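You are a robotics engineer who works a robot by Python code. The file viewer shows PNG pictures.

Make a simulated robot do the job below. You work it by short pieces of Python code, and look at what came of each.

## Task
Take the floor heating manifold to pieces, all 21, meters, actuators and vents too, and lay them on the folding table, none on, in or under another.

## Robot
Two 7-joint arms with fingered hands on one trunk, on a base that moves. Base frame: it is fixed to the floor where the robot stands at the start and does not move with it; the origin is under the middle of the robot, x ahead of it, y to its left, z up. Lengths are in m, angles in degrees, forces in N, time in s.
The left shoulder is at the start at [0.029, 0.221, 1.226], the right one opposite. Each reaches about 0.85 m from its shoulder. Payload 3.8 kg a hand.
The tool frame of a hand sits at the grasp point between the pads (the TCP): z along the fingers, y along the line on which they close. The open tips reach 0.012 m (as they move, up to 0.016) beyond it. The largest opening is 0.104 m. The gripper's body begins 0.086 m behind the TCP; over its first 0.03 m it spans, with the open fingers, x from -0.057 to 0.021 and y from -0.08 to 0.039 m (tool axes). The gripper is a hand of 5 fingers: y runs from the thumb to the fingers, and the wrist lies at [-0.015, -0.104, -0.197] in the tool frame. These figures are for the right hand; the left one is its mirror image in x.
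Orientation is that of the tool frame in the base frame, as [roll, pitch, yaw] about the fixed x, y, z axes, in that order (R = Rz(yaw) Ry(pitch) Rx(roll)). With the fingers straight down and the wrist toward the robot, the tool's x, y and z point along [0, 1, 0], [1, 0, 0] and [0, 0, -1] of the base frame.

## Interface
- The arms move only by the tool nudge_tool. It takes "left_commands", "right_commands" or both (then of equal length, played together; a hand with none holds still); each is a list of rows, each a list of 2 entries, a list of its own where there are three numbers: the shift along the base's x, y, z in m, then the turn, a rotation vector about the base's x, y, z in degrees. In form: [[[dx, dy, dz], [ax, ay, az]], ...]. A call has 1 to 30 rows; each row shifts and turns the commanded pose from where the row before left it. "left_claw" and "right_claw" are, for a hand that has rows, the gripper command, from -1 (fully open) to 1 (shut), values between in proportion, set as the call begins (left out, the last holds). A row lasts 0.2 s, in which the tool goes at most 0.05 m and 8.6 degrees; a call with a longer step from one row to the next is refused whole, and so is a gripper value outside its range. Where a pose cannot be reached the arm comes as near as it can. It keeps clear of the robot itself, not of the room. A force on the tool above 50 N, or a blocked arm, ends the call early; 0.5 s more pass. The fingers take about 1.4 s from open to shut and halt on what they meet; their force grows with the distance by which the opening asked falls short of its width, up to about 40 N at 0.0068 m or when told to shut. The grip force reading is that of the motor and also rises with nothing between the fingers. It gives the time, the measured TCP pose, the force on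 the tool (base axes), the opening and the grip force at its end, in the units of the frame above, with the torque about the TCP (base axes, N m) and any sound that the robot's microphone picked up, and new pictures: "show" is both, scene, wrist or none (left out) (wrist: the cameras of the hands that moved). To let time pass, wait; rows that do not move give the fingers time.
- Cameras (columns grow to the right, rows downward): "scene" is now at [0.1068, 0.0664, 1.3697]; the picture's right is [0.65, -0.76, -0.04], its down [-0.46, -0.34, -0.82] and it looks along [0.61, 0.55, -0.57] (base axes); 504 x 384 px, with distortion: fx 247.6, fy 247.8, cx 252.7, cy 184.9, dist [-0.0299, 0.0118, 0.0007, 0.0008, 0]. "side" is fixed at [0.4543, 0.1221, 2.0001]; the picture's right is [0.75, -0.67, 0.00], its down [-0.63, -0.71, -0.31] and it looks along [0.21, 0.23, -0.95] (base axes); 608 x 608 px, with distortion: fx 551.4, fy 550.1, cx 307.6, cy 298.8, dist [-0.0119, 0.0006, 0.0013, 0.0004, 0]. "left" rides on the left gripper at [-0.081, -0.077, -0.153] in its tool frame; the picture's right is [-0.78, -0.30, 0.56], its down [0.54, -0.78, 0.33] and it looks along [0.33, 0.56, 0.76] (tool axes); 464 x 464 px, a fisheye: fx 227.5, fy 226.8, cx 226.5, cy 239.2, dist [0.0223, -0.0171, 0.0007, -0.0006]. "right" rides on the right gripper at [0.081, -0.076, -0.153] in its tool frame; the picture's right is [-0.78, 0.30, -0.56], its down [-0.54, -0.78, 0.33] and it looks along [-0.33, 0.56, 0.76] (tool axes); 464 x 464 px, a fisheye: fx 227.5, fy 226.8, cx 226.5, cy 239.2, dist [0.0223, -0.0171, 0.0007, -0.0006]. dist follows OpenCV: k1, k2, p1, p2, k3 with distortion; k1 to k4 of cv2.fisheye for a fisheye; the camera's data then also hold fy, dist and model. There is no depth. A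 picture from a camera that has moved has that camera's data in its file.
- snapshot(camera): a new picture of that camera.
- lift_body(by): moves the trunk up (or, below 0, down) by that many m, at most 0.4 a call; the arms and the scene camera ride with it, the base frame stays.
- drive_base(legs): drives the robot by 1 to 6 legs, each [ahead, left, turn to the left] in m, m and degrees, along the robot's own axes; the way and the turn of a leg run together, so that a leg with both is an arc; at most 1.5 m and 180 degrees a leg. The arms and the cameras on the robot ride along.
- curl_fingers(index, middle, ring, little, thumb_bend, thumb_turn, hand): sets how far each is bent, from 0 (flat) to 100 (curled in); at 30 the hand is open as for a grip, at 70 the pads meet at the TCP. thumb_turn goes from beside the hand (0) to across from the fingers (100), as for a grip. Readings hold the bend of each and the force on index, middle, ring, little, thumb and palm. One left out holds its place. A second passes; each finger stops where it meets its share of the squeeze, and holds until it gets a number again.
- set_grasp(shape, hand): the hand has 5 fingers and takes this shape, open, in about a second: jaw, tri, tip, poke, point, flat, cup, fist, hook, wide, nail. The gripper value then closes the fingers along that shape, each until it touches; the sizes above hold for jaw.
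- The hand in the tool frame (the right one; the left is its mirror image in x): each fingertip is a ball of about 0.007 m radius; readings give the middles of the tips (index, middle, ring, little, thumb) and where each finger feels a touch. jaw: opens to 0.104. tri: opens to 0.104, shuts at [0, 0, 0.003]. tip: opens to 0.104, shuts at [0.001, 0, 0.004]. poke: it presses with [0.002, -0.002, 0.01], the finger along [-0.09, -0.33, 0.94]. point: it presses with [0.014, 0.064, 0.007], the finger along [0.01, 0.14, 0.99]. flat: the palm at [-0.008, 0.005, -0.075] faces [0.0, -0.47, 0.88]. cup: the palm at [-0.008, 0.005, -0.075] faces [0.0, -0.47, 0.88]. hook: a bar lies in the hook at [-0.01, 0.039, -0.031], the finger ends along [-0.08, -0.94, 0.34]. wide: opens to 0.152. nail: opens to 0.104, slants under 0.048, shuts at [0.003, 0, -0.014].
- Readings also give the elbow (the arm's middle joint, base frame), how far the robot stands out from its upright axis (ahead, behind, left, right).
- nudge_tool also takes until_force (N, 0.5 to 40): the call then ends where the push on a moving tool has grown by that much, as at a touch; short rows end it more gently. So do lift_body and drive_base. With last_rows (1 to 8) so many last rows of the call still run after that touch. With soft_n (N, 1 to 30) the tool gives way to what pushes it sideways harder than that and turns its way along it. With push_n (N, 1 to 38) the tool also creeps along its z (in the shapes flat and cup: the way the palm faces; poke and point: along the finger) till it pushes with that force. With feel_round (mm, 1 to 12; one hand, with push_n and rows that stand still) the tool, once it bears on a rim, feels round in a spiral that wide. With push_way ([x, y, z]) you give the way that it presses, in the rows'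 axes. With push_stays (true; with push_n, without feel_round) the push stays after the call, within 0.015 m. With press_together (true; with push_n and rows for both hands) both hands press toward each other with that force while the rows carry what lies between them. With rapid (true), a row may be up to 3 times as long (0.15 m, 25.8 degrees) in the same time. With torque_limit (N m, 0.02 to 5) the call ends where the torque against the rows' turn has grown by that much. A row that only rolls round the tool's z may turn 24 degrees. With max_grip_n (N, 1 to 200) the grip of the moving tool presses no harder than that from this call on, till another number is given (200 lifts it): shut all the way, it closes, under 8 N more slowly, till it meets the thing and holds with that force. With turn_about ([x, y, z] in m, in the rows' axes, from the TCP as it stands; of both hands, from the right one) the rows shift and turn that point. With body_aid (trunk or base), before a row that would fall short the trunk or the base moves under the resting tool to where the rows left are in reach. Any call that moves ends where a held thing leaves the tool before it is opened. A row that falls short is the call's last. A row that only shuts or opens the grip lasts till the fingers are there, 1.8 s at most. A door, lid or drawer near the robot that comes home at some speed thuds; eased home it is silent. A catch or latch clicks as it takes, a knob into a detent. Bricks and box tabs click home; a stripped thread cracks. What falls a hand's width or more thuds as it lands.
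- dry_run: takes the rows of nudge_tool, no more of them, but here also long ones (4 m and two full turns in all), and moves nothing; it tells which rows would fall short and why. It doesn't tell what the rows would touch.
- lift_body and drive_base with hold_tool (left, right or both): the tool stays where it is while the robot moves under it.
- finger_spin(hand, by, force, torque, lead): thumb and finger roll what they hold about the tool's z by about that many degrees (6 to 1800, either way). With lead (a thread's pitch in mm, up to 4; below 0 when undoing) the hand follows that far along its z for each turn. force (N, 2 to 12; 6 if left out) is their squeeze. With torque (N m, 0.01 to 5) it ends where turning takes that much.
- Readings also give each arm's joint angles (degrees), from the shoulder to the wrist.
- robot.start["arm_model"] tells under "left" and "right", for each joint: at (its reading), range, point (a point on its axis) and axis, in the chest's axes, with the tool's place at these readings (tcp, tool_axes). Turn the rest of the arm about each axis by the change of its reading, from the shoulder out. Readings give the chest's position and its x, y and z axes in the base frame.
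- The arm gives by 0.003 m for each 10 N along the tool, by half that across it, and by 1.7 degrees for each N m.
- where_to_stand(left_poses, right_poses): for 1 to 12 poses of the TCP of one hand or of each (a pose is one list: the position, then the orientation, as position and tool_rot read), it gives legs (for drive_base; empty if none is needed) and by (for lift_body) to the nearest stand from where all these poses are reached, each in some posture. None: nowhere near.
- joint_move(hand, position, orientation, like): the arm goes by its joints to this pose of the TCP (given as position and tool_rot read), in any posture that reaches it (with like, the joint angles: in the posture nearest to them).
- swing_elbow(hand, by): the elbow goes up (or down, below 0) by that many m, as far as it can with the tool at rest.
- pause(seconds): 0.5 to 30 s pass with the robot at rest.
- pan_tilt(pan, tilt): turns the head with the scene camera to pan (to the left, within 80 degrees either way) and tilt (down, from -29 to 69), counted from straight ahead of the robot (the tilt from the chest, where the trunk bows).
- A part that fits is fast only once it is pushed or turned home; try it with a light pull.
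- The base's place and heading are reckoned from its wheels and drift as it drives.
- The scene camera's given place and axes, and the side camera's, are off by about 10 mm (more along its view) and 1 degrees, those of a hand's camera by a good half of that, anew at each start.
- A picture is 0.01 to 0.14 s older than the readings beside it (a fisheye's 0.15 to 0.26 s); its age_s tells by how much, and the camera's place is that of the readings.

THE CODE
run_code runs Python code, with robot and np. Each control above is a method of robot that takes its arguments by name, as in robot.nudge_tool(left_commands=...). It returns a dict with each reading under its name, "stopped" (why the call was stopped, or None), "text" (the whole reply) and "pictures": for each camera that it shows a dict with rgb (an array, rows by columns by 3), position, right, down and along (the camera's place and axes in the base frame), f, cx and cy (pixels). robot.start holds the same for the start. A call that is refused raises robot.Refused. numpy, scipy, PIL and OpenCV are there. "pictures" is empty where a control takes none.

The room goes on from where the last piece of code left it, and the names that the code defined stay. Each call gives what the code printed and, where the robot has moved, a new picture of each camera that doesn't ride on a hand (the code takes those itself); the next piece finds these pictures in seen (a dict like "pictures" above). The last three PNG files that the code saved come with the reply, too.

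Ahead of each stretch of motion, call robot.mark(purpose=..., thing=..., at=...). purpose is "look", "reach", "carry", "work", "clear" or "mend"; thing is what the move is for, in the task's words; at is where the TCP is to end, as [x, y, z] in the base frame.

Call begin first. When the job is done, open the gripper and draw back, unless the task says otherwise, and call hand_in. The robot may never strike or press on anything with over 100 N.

Request:
begin()

```text
The code runs in /workdir/runs/start0.
t: 0.0
left_position: [0.3341, 0.4893, 1.2429]
left_tool_rot: [180.0, 0.0, 89.9]
left_ft_force: [1.2, 0.0, -0.1]
left_torque: [0.01, -0.01, 0.03]
left_gripper_width: 0.1037
left_finger_force: 0.1
left_shape: jaw
left_bend: [30.0, 30.0, 30.0, 30.0, 30.0, 97.0]
left_finger forces: [0.1, 0.1, 0.1, 0.0, 0.0, 0.0]
left_fingertips: [[-0.006, 0.0575, 0.0028], [0.0107, 0.0584, 0.0039], [0.0277, 0.0597, 0.0005], [0.0432, 0.0572, -0.0191], [0.0005, -0.0585, 0.0021]]
left_joint angles: [2.2, 73.8, 56.1, 109.4, 83.0, -109.3, 6.1]
left_elbow: [0.0442, 0.5068, 1.1682]
right_position: [0.4273, 0.0531, 1.1567]
right_tool_rot: [-180.0, 0.0, 89.9]
right_ft_force: [-0.1, 0.3, 0.4]
right_torque: [0.02, -0.01, -0.01]
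right_gripper_width: 0.1035
right_finger_force: 0.1
right_shape: jaw
right_bend: [30.0, 30.0, 30.0, 30.0, 30.0, 97.0]
right_finger forces: [0.1, 0.1, 0.0, 0.1, 0.0, 0.0]
right_fingertips: [[0.0067, 0.0582, 0.0035], [-0.0105, 0.0591, 0.0042], [-0.0283, 0.0589, -0.0008], [-0.0425, 0.0568, -0.0186], [0.0005, -0.0596, 0.0023]]
right_joint angles: [99.9, 16.9, -74.0, 108.3, -116.8, 104.0, -96.2]
right_elbow: [0.3126, -0.2782, 1.2619]
trunk travel left (down, up): [-0.3, 0.156]
robot x, y, heading: [-0.0005, -0.0015, 0.3]
stands out: [0.503, 0.316, 0.567, 0.336]
chest position: [-0.0089, -0.0001, 1.229]
chest axes: [[0.9978, 0.0, -0.066], [0.0, 1.0, -0.0001], [0.066, 0.0001, 0.9978]]
head pan, tilt: [40.4, 32.0]
at 0 s; pictures: scene, side
```

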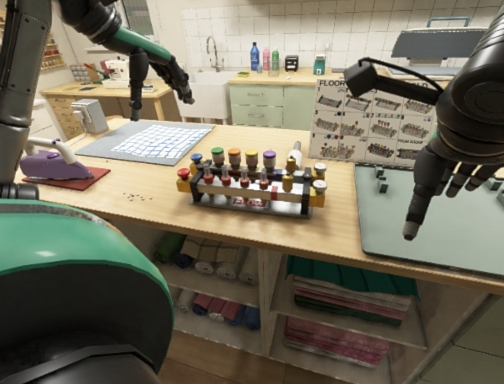

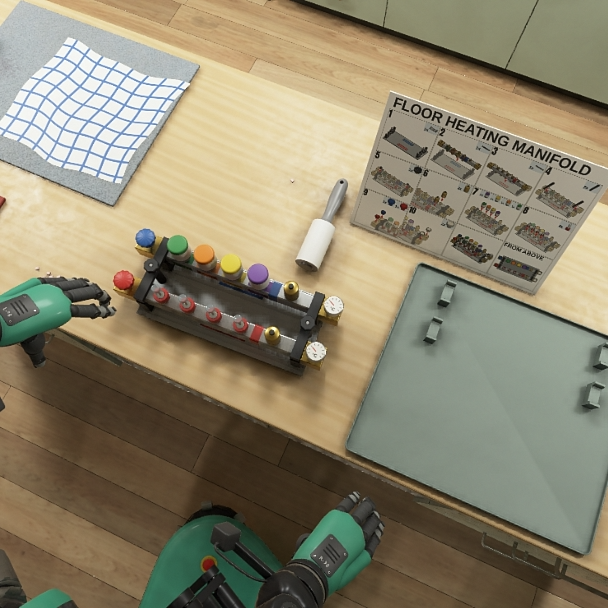

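```python
from PIL import Image
import json
print(robot.start.keys())
P=robot.start['pictures']
for k,v in P.items():
    print(k,{a:(b if a!='rgb' else b.shape) for a,b in v.items()})
def crop(p,box,s,name):
    im=Image.fromarray(p['rgb'] if isinstance(p,dict) else p).crop(box)
    im=im.resize((int(im.width*s),int(im.height*s)),Image.LANCZOS); im.save(name)
crop(P['side'],(340,80,608,310),4.5,'a.png')
crop(P['side'],(100,210,360,390),5,'b.png')
crop(P['scene'],(160,60,460,230),4,'c.png')
print(robot.start['arm_model'])
print([m for m in dir(robot) if not m.startswith('_')])
```

```text
dict_keys(['stopped', 'text', 't', 'left_position', 'left_tool_rot', 'left_ft_force', 'left_torque', 'left_gripper_width', 'left_finger_force', 'left_shape', 'left_bend', 'left_finger forces', 'left_fingertips', 'left_joint angles', 'left_elbow', 'right_position', 'right_tool_rot', 'right_ft_force', 'right_torque', 'right_gripper_width', 'right_finger_force', 'right_shape', 'right_bend', 'right_finger forces', 'right_fingertips', 'right_joint angles', 'right_elbow', 'trunk travel left (down, up)', 'robot x, y, heading', 'stands out', 'chest position', 'chest axes', 'head pan, tilt', 'pictures', 'arm_model'])
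scene {'position': array([0.1068, 0.0664, 1.3697]), 'right': array([ 0.6462, -0.762 , -0.0426]), 'down': array([-0.4586, -0.3431, -0.8197]), 'along': array([ 0.61  ,  0.5492, -0.5712]), 'f': 247.6, 'cx': 252.7, 'cy': 184.9, 'fy': 247.8, 'dist': array([-0.0299,  0.0118,  0.0007,  0.0008,  0.    ]), 'model': 'radial', 'age_s': 0.104, 'rgb': (384, 504, 3)}
right {'position': array([0.3515, 0.1349, 1.3095]), 'right': array([ 0.297 , -0.7748,  0.558 ]), 'down': array([-0.7777, -0.5354, -0.3296]), 'along': array([ 0.5541, -0.3361, -0.7616]), 'f': 227.5, 'cx': 226.5, 'cy': 239.2, 'fy': 226.8, 'dist': array([ 0.0223, -0.0171,  0.0007, -0.0006]), 'model': 'fisheye', 'age_s': 0.171, 'rgb': (464, 464, 3)}
left {'position': array([0.2575, 0.4078, 1.3951]), 'right': array([-0.2964, -0.7765, -0.556 ]), 'down': array([-0.7766,  0.5348, -0.333 ]), 'along': array([ 0.556 ,  0.3331, -0.7616]), 'f': 227.5, 'cx': 226.5, 'cy': 239.2, 'fy': 226.8, 'dist': array([ 0.0223, -0.0171,  0.0007, -0.0006]), 'model': 'fisheye', 'age_s': 0.18, 'rgb': (464, 464, 3)}
side {'position': array([0.4543, 0.1221, 2.0001]), 'right': array([ 0.7467, -0.6652,  0.    ]), 'down': array([-0.6322, -0.7096, -0.3112]), 'along': array([ 0.207 ,  0.2324, -0.9503]), 'f': 551.4, 'cx': 307.6, 'cy': 298.8, 'fy': 550.1, 'dist': array([-0.0119,  0.0006,  0.0013,  0.0004,  0.    ]), 'model': 'radial', 'age_s': 0.117, 'rgb': (608, 608, 3)}
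{'left': {'at': [2.2, 73.79, 56.05, 109.39, 83.04, -109.35, 6.09], 'range': [[-66.0, 170.0], [-23.0, 147.0], [-147.0, 147.0], [2.0, 144.0], [-164.0, 164.0], [-115.0, 115.0], [-172.0, 172.0]], 'point': [[0.0398, 0.1519, 0.0003], [0.0398, 0.2209, 0.0003], [0.0407, 0.3051, -0.0242], [0.0585, 0.5082, -0.057], [0.1158, 0.5267, 0.0339], [0.2259, 0.5043, 0.2266], [0.2619, 0.5043, 0.1849]], 'axis': [[0.0, -1.0, -0.0001], [0.9993, 0.0, 0.0386], [-0.0108, -0.9603, 0.2789], [0.8496, -0.1559, -0.5038], [-0.4938, 0.1004, -0.8638], [-0.0809, -0.9943, -0.0693], [-0.6533, 0.0004, 0.7571]], 'slides': [False, False, False, False, False, False, False], 'tcp': [0.3432, 0.4893, 0.0367], 'tool_axes': [[0.0007, 1.0, 0.0], [0.9978, -0.0007, 0.0661], [0.0661, 0.0, -0.9978]]}, 'right': {'at': [99.86, 16.88, -74.04, 108.26, -116.8, 103.99, -96.18], 'range': [[-66.0, 170.0], [-23.0, 147.0], [-147.0, 147.0], [2.0, 144.0], [-164.0, 164.0], [-115.0, 115.0], [-172.0, 172.0]], 'point': [[0.0398, -0.1523, 0.0002], [0.0398, -0.2213, 0.0002], [0.1224, -0.2467, 0.0146], [0.3218, -0.2788, 0.0575], [0.3421, -0.1772, 0.0915], [0.3245, 0.0379, 0.1475], [0.3604, 0.0379, 0.1059]], 'axis': [[0.0, -1.0, -0.0001], [0.1714, 0.0001, -0.9852], [0.9428, -0.2903, 0.1639], [-0.2434, -0.2632, 0.9335], [-0.0791, 0.9646, 0.2514], [-0.7531, 0.1074, -0.6491], [0.6529, 0.0003, -0.7574]], 'slides': [False, False, False, False, False, False, False], 'tcp': [0.4416, 0.053, -0.0424], 'tool_axes': [[-0.0003, 1.0, 0.0001], [0.9978, 0.0003, 0.0656], [0.0656, 0.0001, -0.9978]]}}
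['Refused', 'start']
at 0 s; pictures: a.png, b.png, c.png
```

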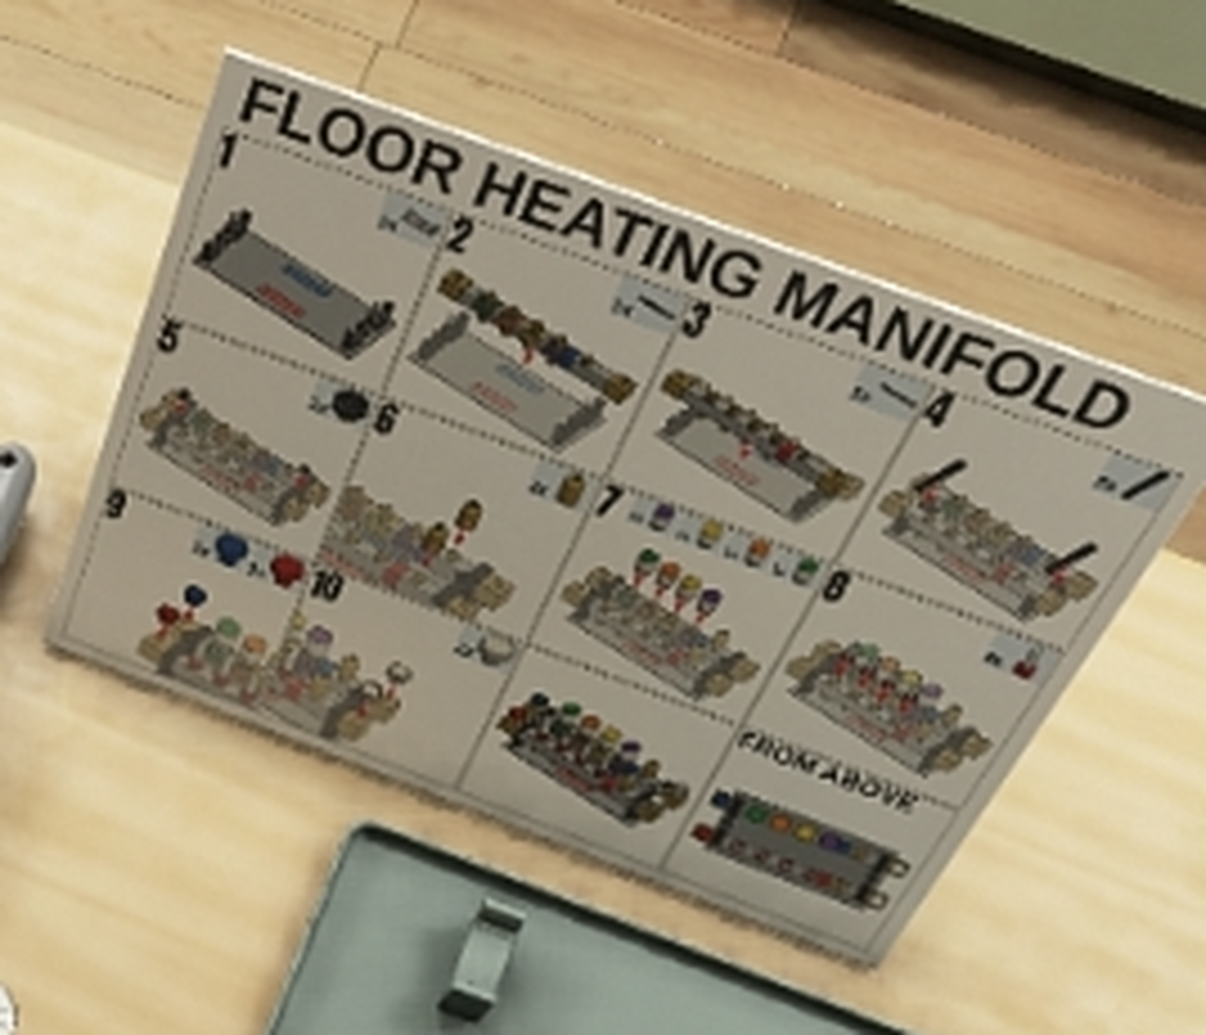

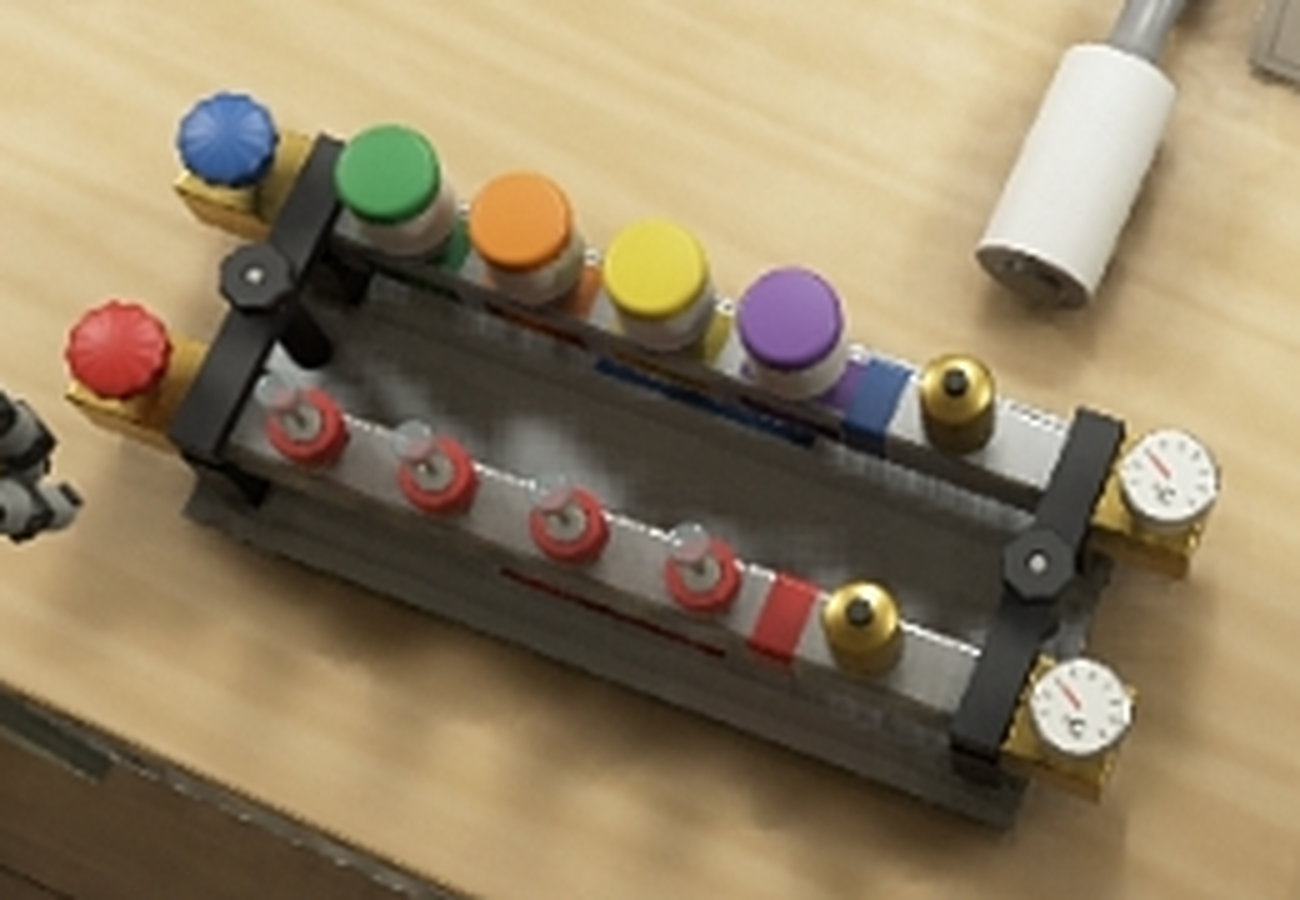

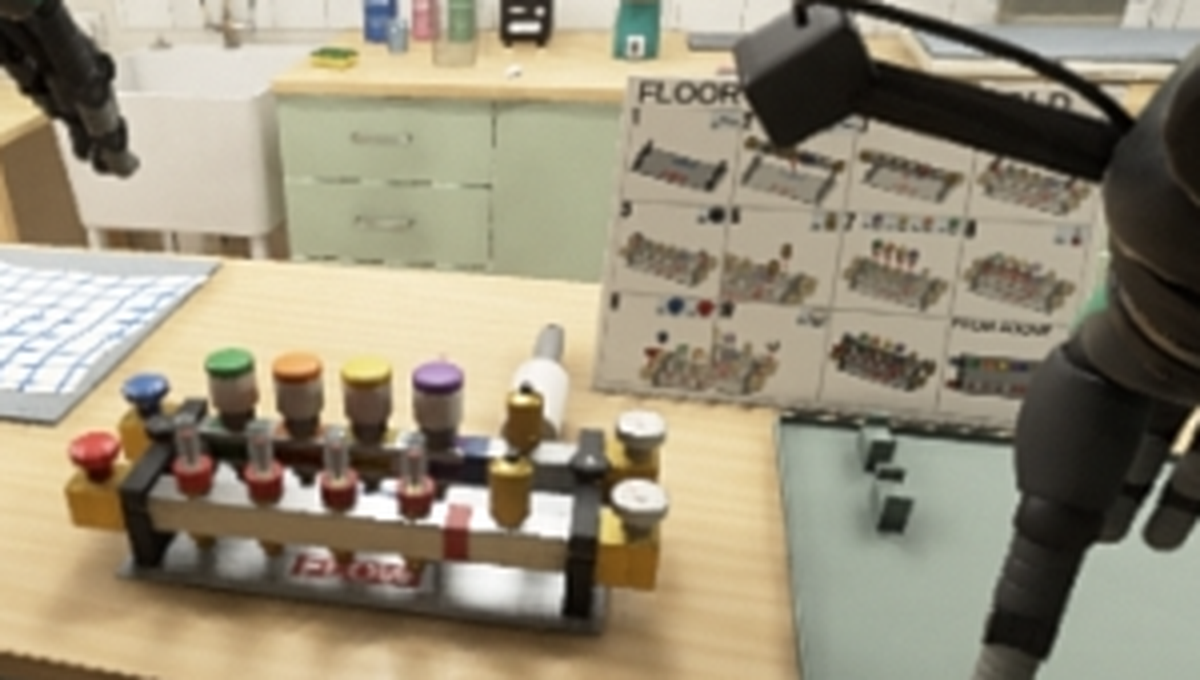

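```python
crop(P['left'],(0,0,464,464),2.2,'a.png')
crop(P['right'],(0,0,464,464),2.2,'b.png')
crop(P['side'],(0,0,608,608),2,'c.png')
```

```text
at 0 s; pictures: a.png, b.png, c.png
```

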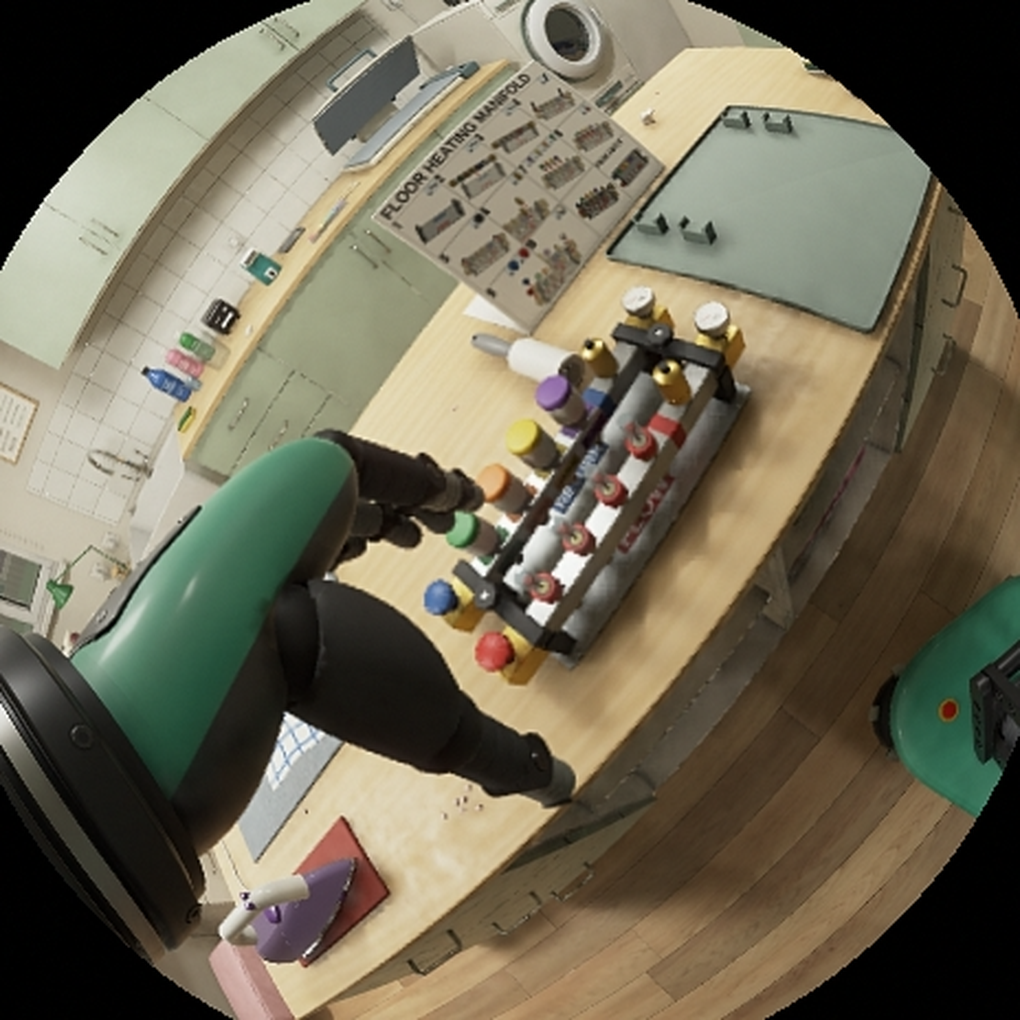

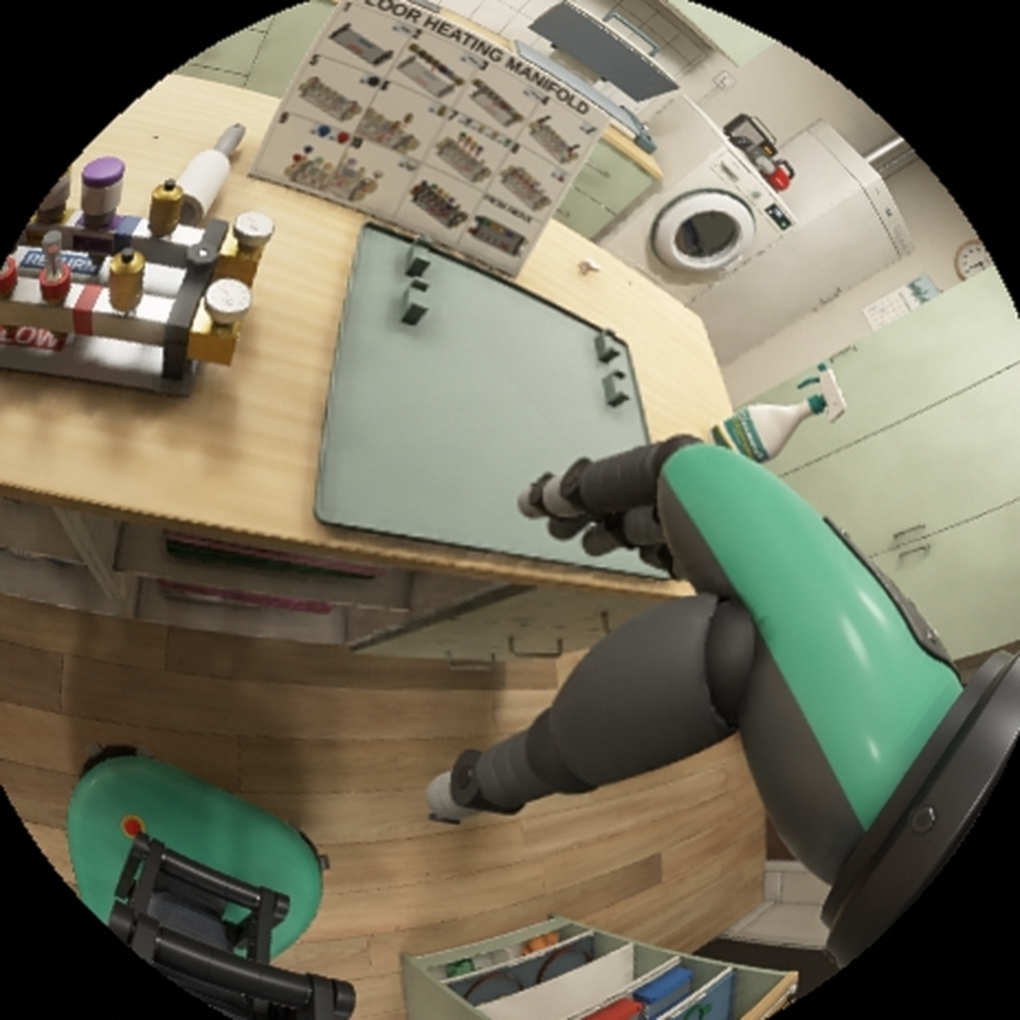

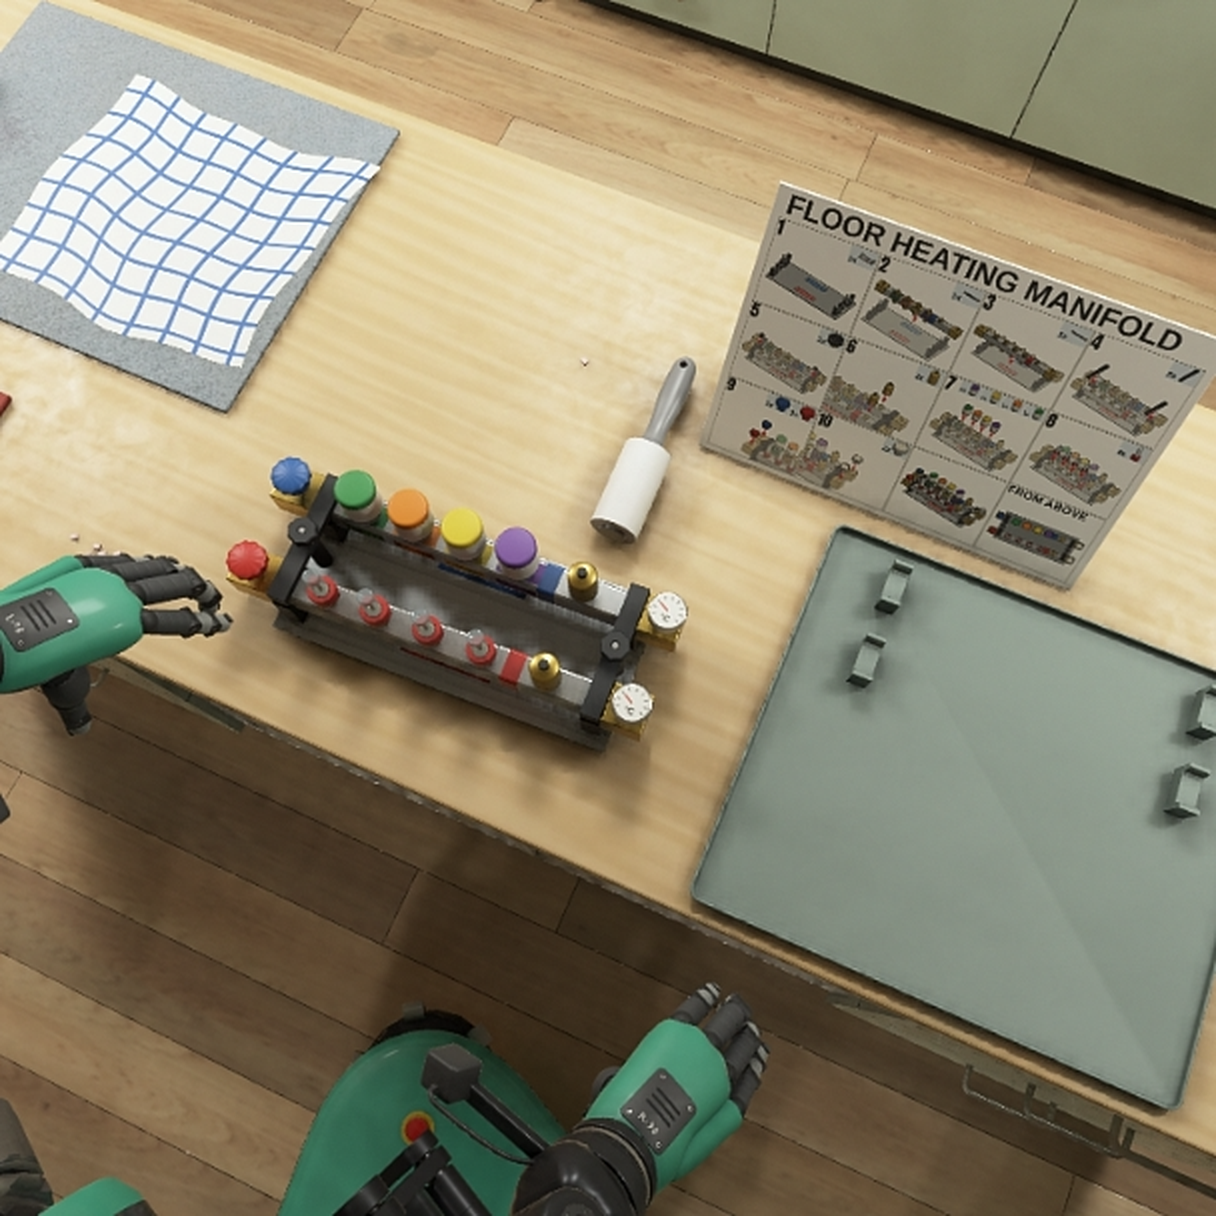

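```python
import cv2
from scipy.spatial.transform import Rotation as Rot
from scipy.optimize import least_squares
np.set_printoptions(precision=4,suppress=True,linewidth=160)
def Kof(p): return np.array([[p['f'],0,p['cx']],[0,p['fy'],p['cy']],[0,0,1.]])
def Rof(p):
    R=np.array([p['right'],p['down'],p['along']],float)
    u,s,vt=np.linalg.svd(R); return u@vt
def proj(p,X):
    X=np.atleast_2d(np.array(X,float)); Xc=(X-p['position'])@Rof(p).T
    if p['model']=='fisheye':
        r=np.hypot(Xc[:,0],Xc[:,1]); th=np.arctan2(r,Xc[:,2]); k=p['dist']
        td=th*(1+k[0]*th**2+k[1]*th**4+k[2]*th**6+k[3]*th**8)
        s=td/np.maximum(r,1e-12)
        return np.c_[p['f']*Xc[:,0]*s+p['cx'],p['fy']*Xc[:,1]*s+p['cy']]
    x=Xc[:,0]/Xc[:,2];y=Xc[:,1]/Xc[:,2];k1,k2,p1,p2,k3=p['dist'];r2=x*x+y*y
    f=1+k1*r2+k2*r2**2+k3*r2**3
    return np.c_[p['f']*(x*f+2*p1*x*y+p2*(r2+2*x*x))+p['cx'],p['fy']*(y*f+p1*(r2+2*y*y)+2*p2*x*y)+p['cy']]
def ray(p,uv):
    uv=np.array(uv,float).reshape(-1,1,2)
    if p['model']=='fisheye':
        x=(uv[:,0,0]-p['cx'])/p['f'];y=(uv[:,0,1]-p['cy'])/p['fy'];td=np.hypot(x,y);th=td.copy();k=p['dist']
        for i in range(30): th=td/(1+k[0]*th**2+k[1]*th**4+k[2]*th**6+k[3]*th**8)
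        d=np.c_[np.sin(th)*x/np.maximum(td,1e-12),np.sin(th)*y/np.maximum(td,1e-12),np.cos(th)]
    else:
        n=cv2.undistortPoints(uv,Kof(p),np.array(p['dist'],float))[:,0]
        d=np.c_[n,np.ones(len(n))]
    d=d@Rof(p); return d/np.linalg.norm(d,axis=1,keepdims=True)
def onz(p,uv,z):
    d=ray(p,uv); t=(z-p['position'][2])/d[:,2]; return p['position']+d*t[:,None]
def tri(obs):
    A=np.zeros((3,3));b=np.zeros(3)
    for p,uv in obs:
        d=ray(p,uv)[0];M=np.eye(3)-np.outer(d,d);A+=M;b+=M@p['position']
    X=np.linalg.solve(A,b)
    return X,[np.round(proj(p,X)[0]-uv,1) for p,uv in obs]
def avg(cam,n=8):
    ps=[]
    for i in range(n):
        r=robot.snapshot(camera=cam); ps.append(r['pictures'][cam] if 'pictures' in r else r)
    p=dict(ps[-1]); p['rgb']=np.mean([q['rgb'].astype(float) for q in ps],0).round().astype(np.uint8); return p
from PIL import ImageDraw
def gcrop(p,box,s,name,step=10,pts=None):
    im=Image.fromarray(p['rgb']).crop(box); im=im.resize((int(im.width*s),int(im.height*s)),Image.BICUBIC); d=ImageDraw.Draw(im)
    for x in range((box[0]//step+1)*step,box[2],step):
        X=(x-box[0]+.5)*s; d.line([(X,0),(X,8)],fill=(255,0,255)); d.text((X-8,9),str(x),fill=(255,0,255))
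    for y in range((box[1]//step+1)*step,box[3],step):
        Y=(y-box[1]+.5)*s; d.line([(0,Y),(8,Y)],fill=(255,0,255)); d.text((10,Y-5),str(y),fill=(255,0,255))
    if pts is not None:
        for u,v in pts:
            X=(u-box[0]+.5)*s;Y=(v-box[1]+.5)*s; d.line([(X-4,Y),(X+4,Y)],fill=(0,255,255)); d.line([(X,Y-4),(X,Y+4)],fill=(0,255,255))
    im.save(name)
S0={c:avg(c) for c in ['side','scene','left','right']}
print(np.abs(S0['side']['rgb'].astype(int)-P['side']['rgb']).mean())
gcrop(S0['left'],(180,120,360,320),6,'a.png')
gcrop(S0['right'],(0,50,140,190),8,'b.png')
gcrop(S0['scene'],(165,130,345,230),7,'c.png')
```

```text
0.6212028580909511
at 0 s; pictures: a.png, b.png, c.png
```

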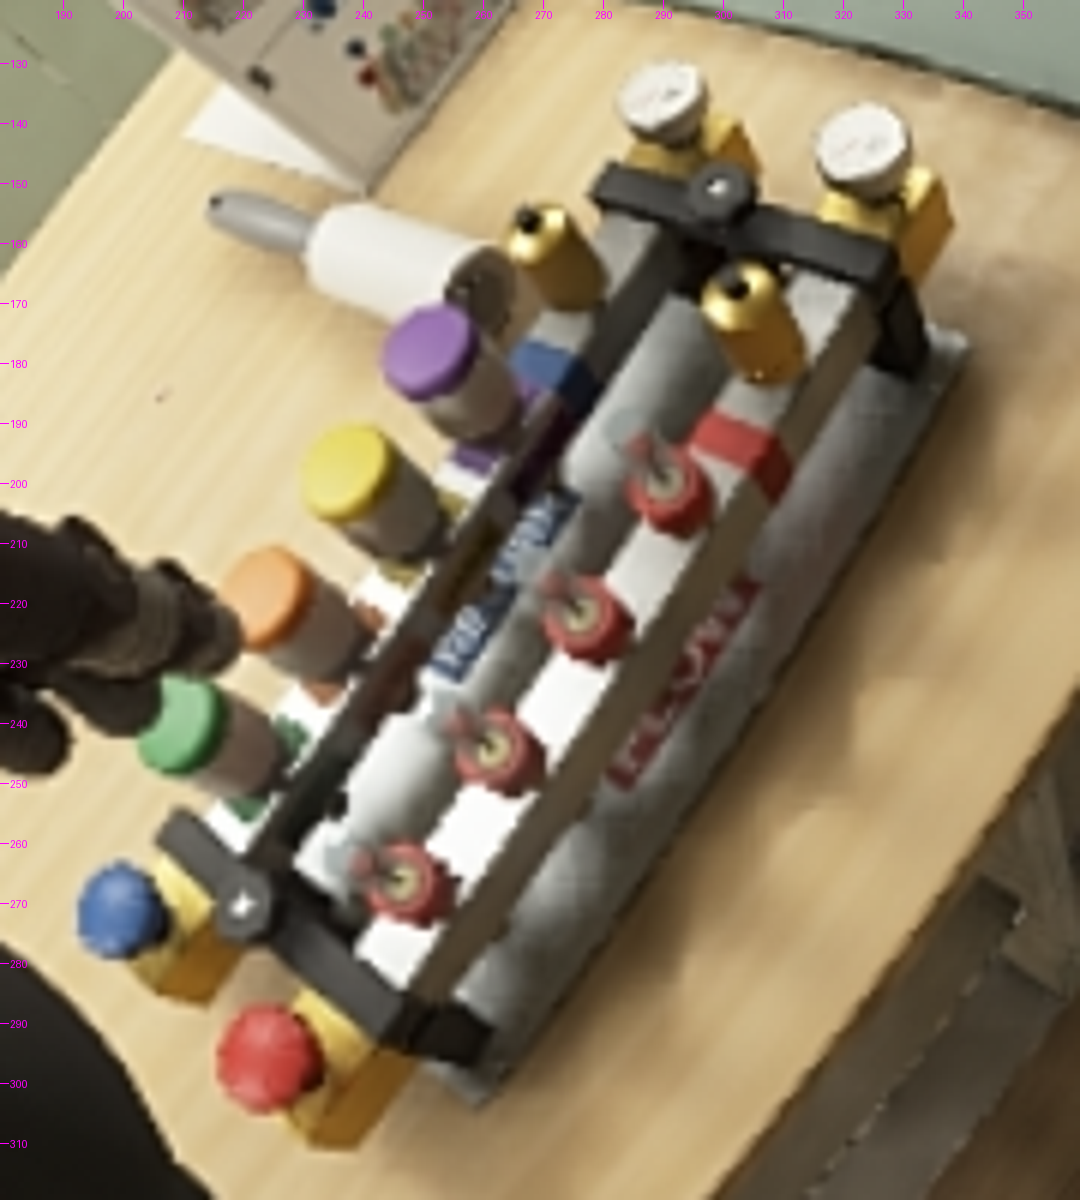

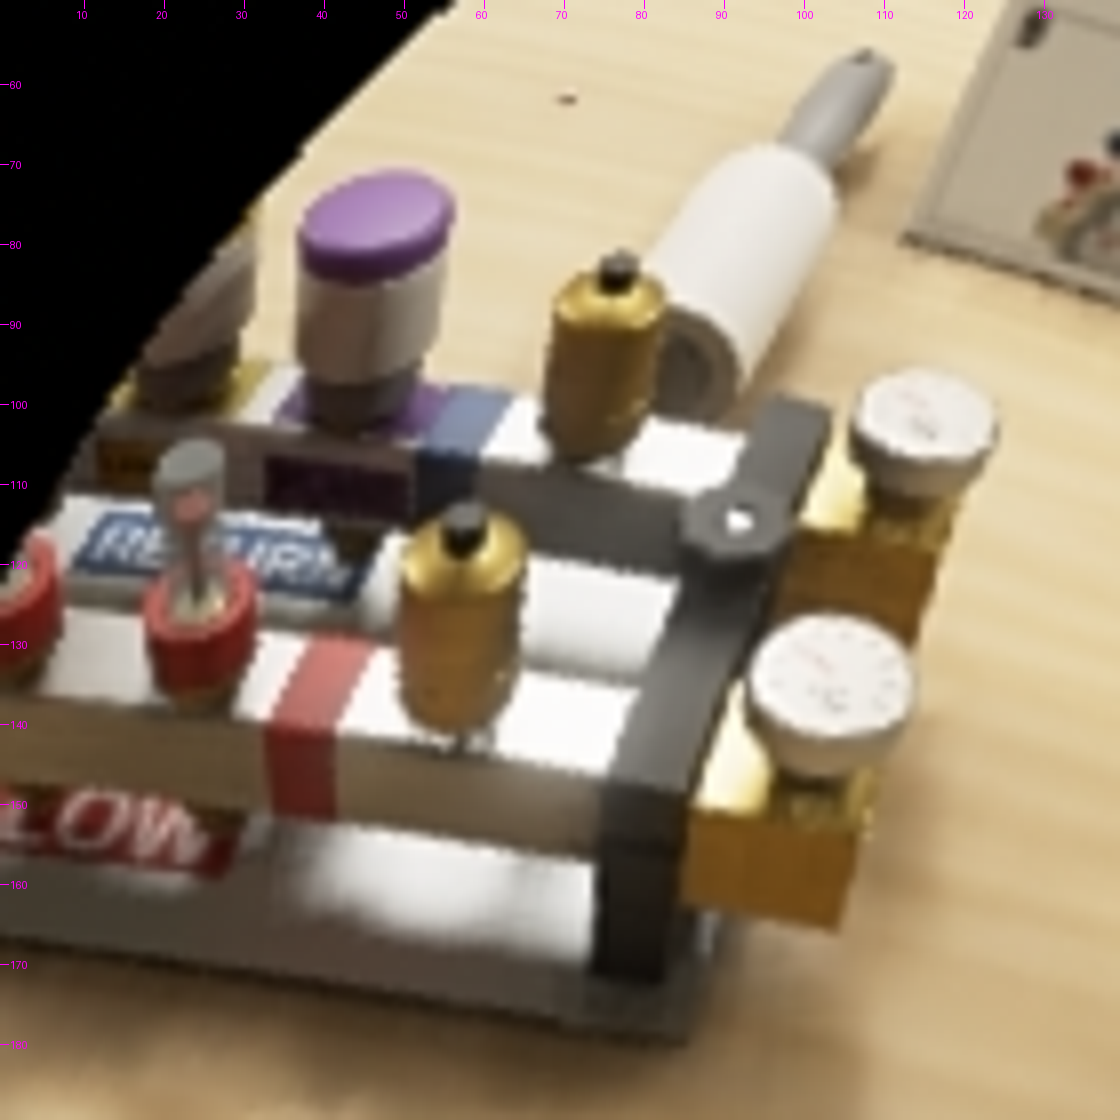

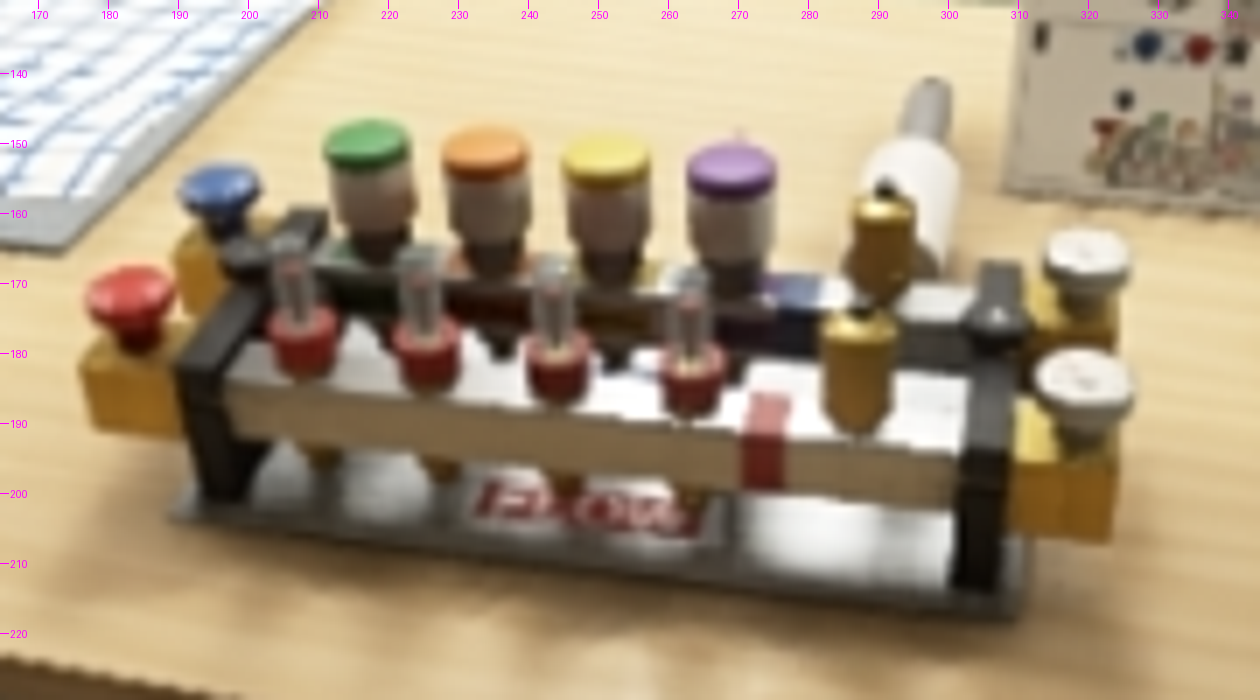

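```python
gcrop(S0['side'],(105,220,235,330),9,'a.png')
gcrop(S0['side'],(225,250,355,385),9,'b.png')
# rectify the sheet
def rect(p,c,name,W=1500,H=1000):
    M=cv2.getPerspectiveTransform(np.float32(c),np.float32([[0,0],[W,0],[W,H],[0,H]]))
    o=cv2.warpPerspective(p['rgb'],M,(W,H),flags=cv2.INTER_LANCZOS4)
    o=np.clip((o.astype(float)-20)*1.5,0,255).astype(np.uint8)
    Image.fromarray(o).save(name)
rect(S0['side'],[[390,90.5],[617,172],[535,294],[350,223]],'c.png')
```

```text
at 0 s; pictures: a.png, b.png, c.png
```

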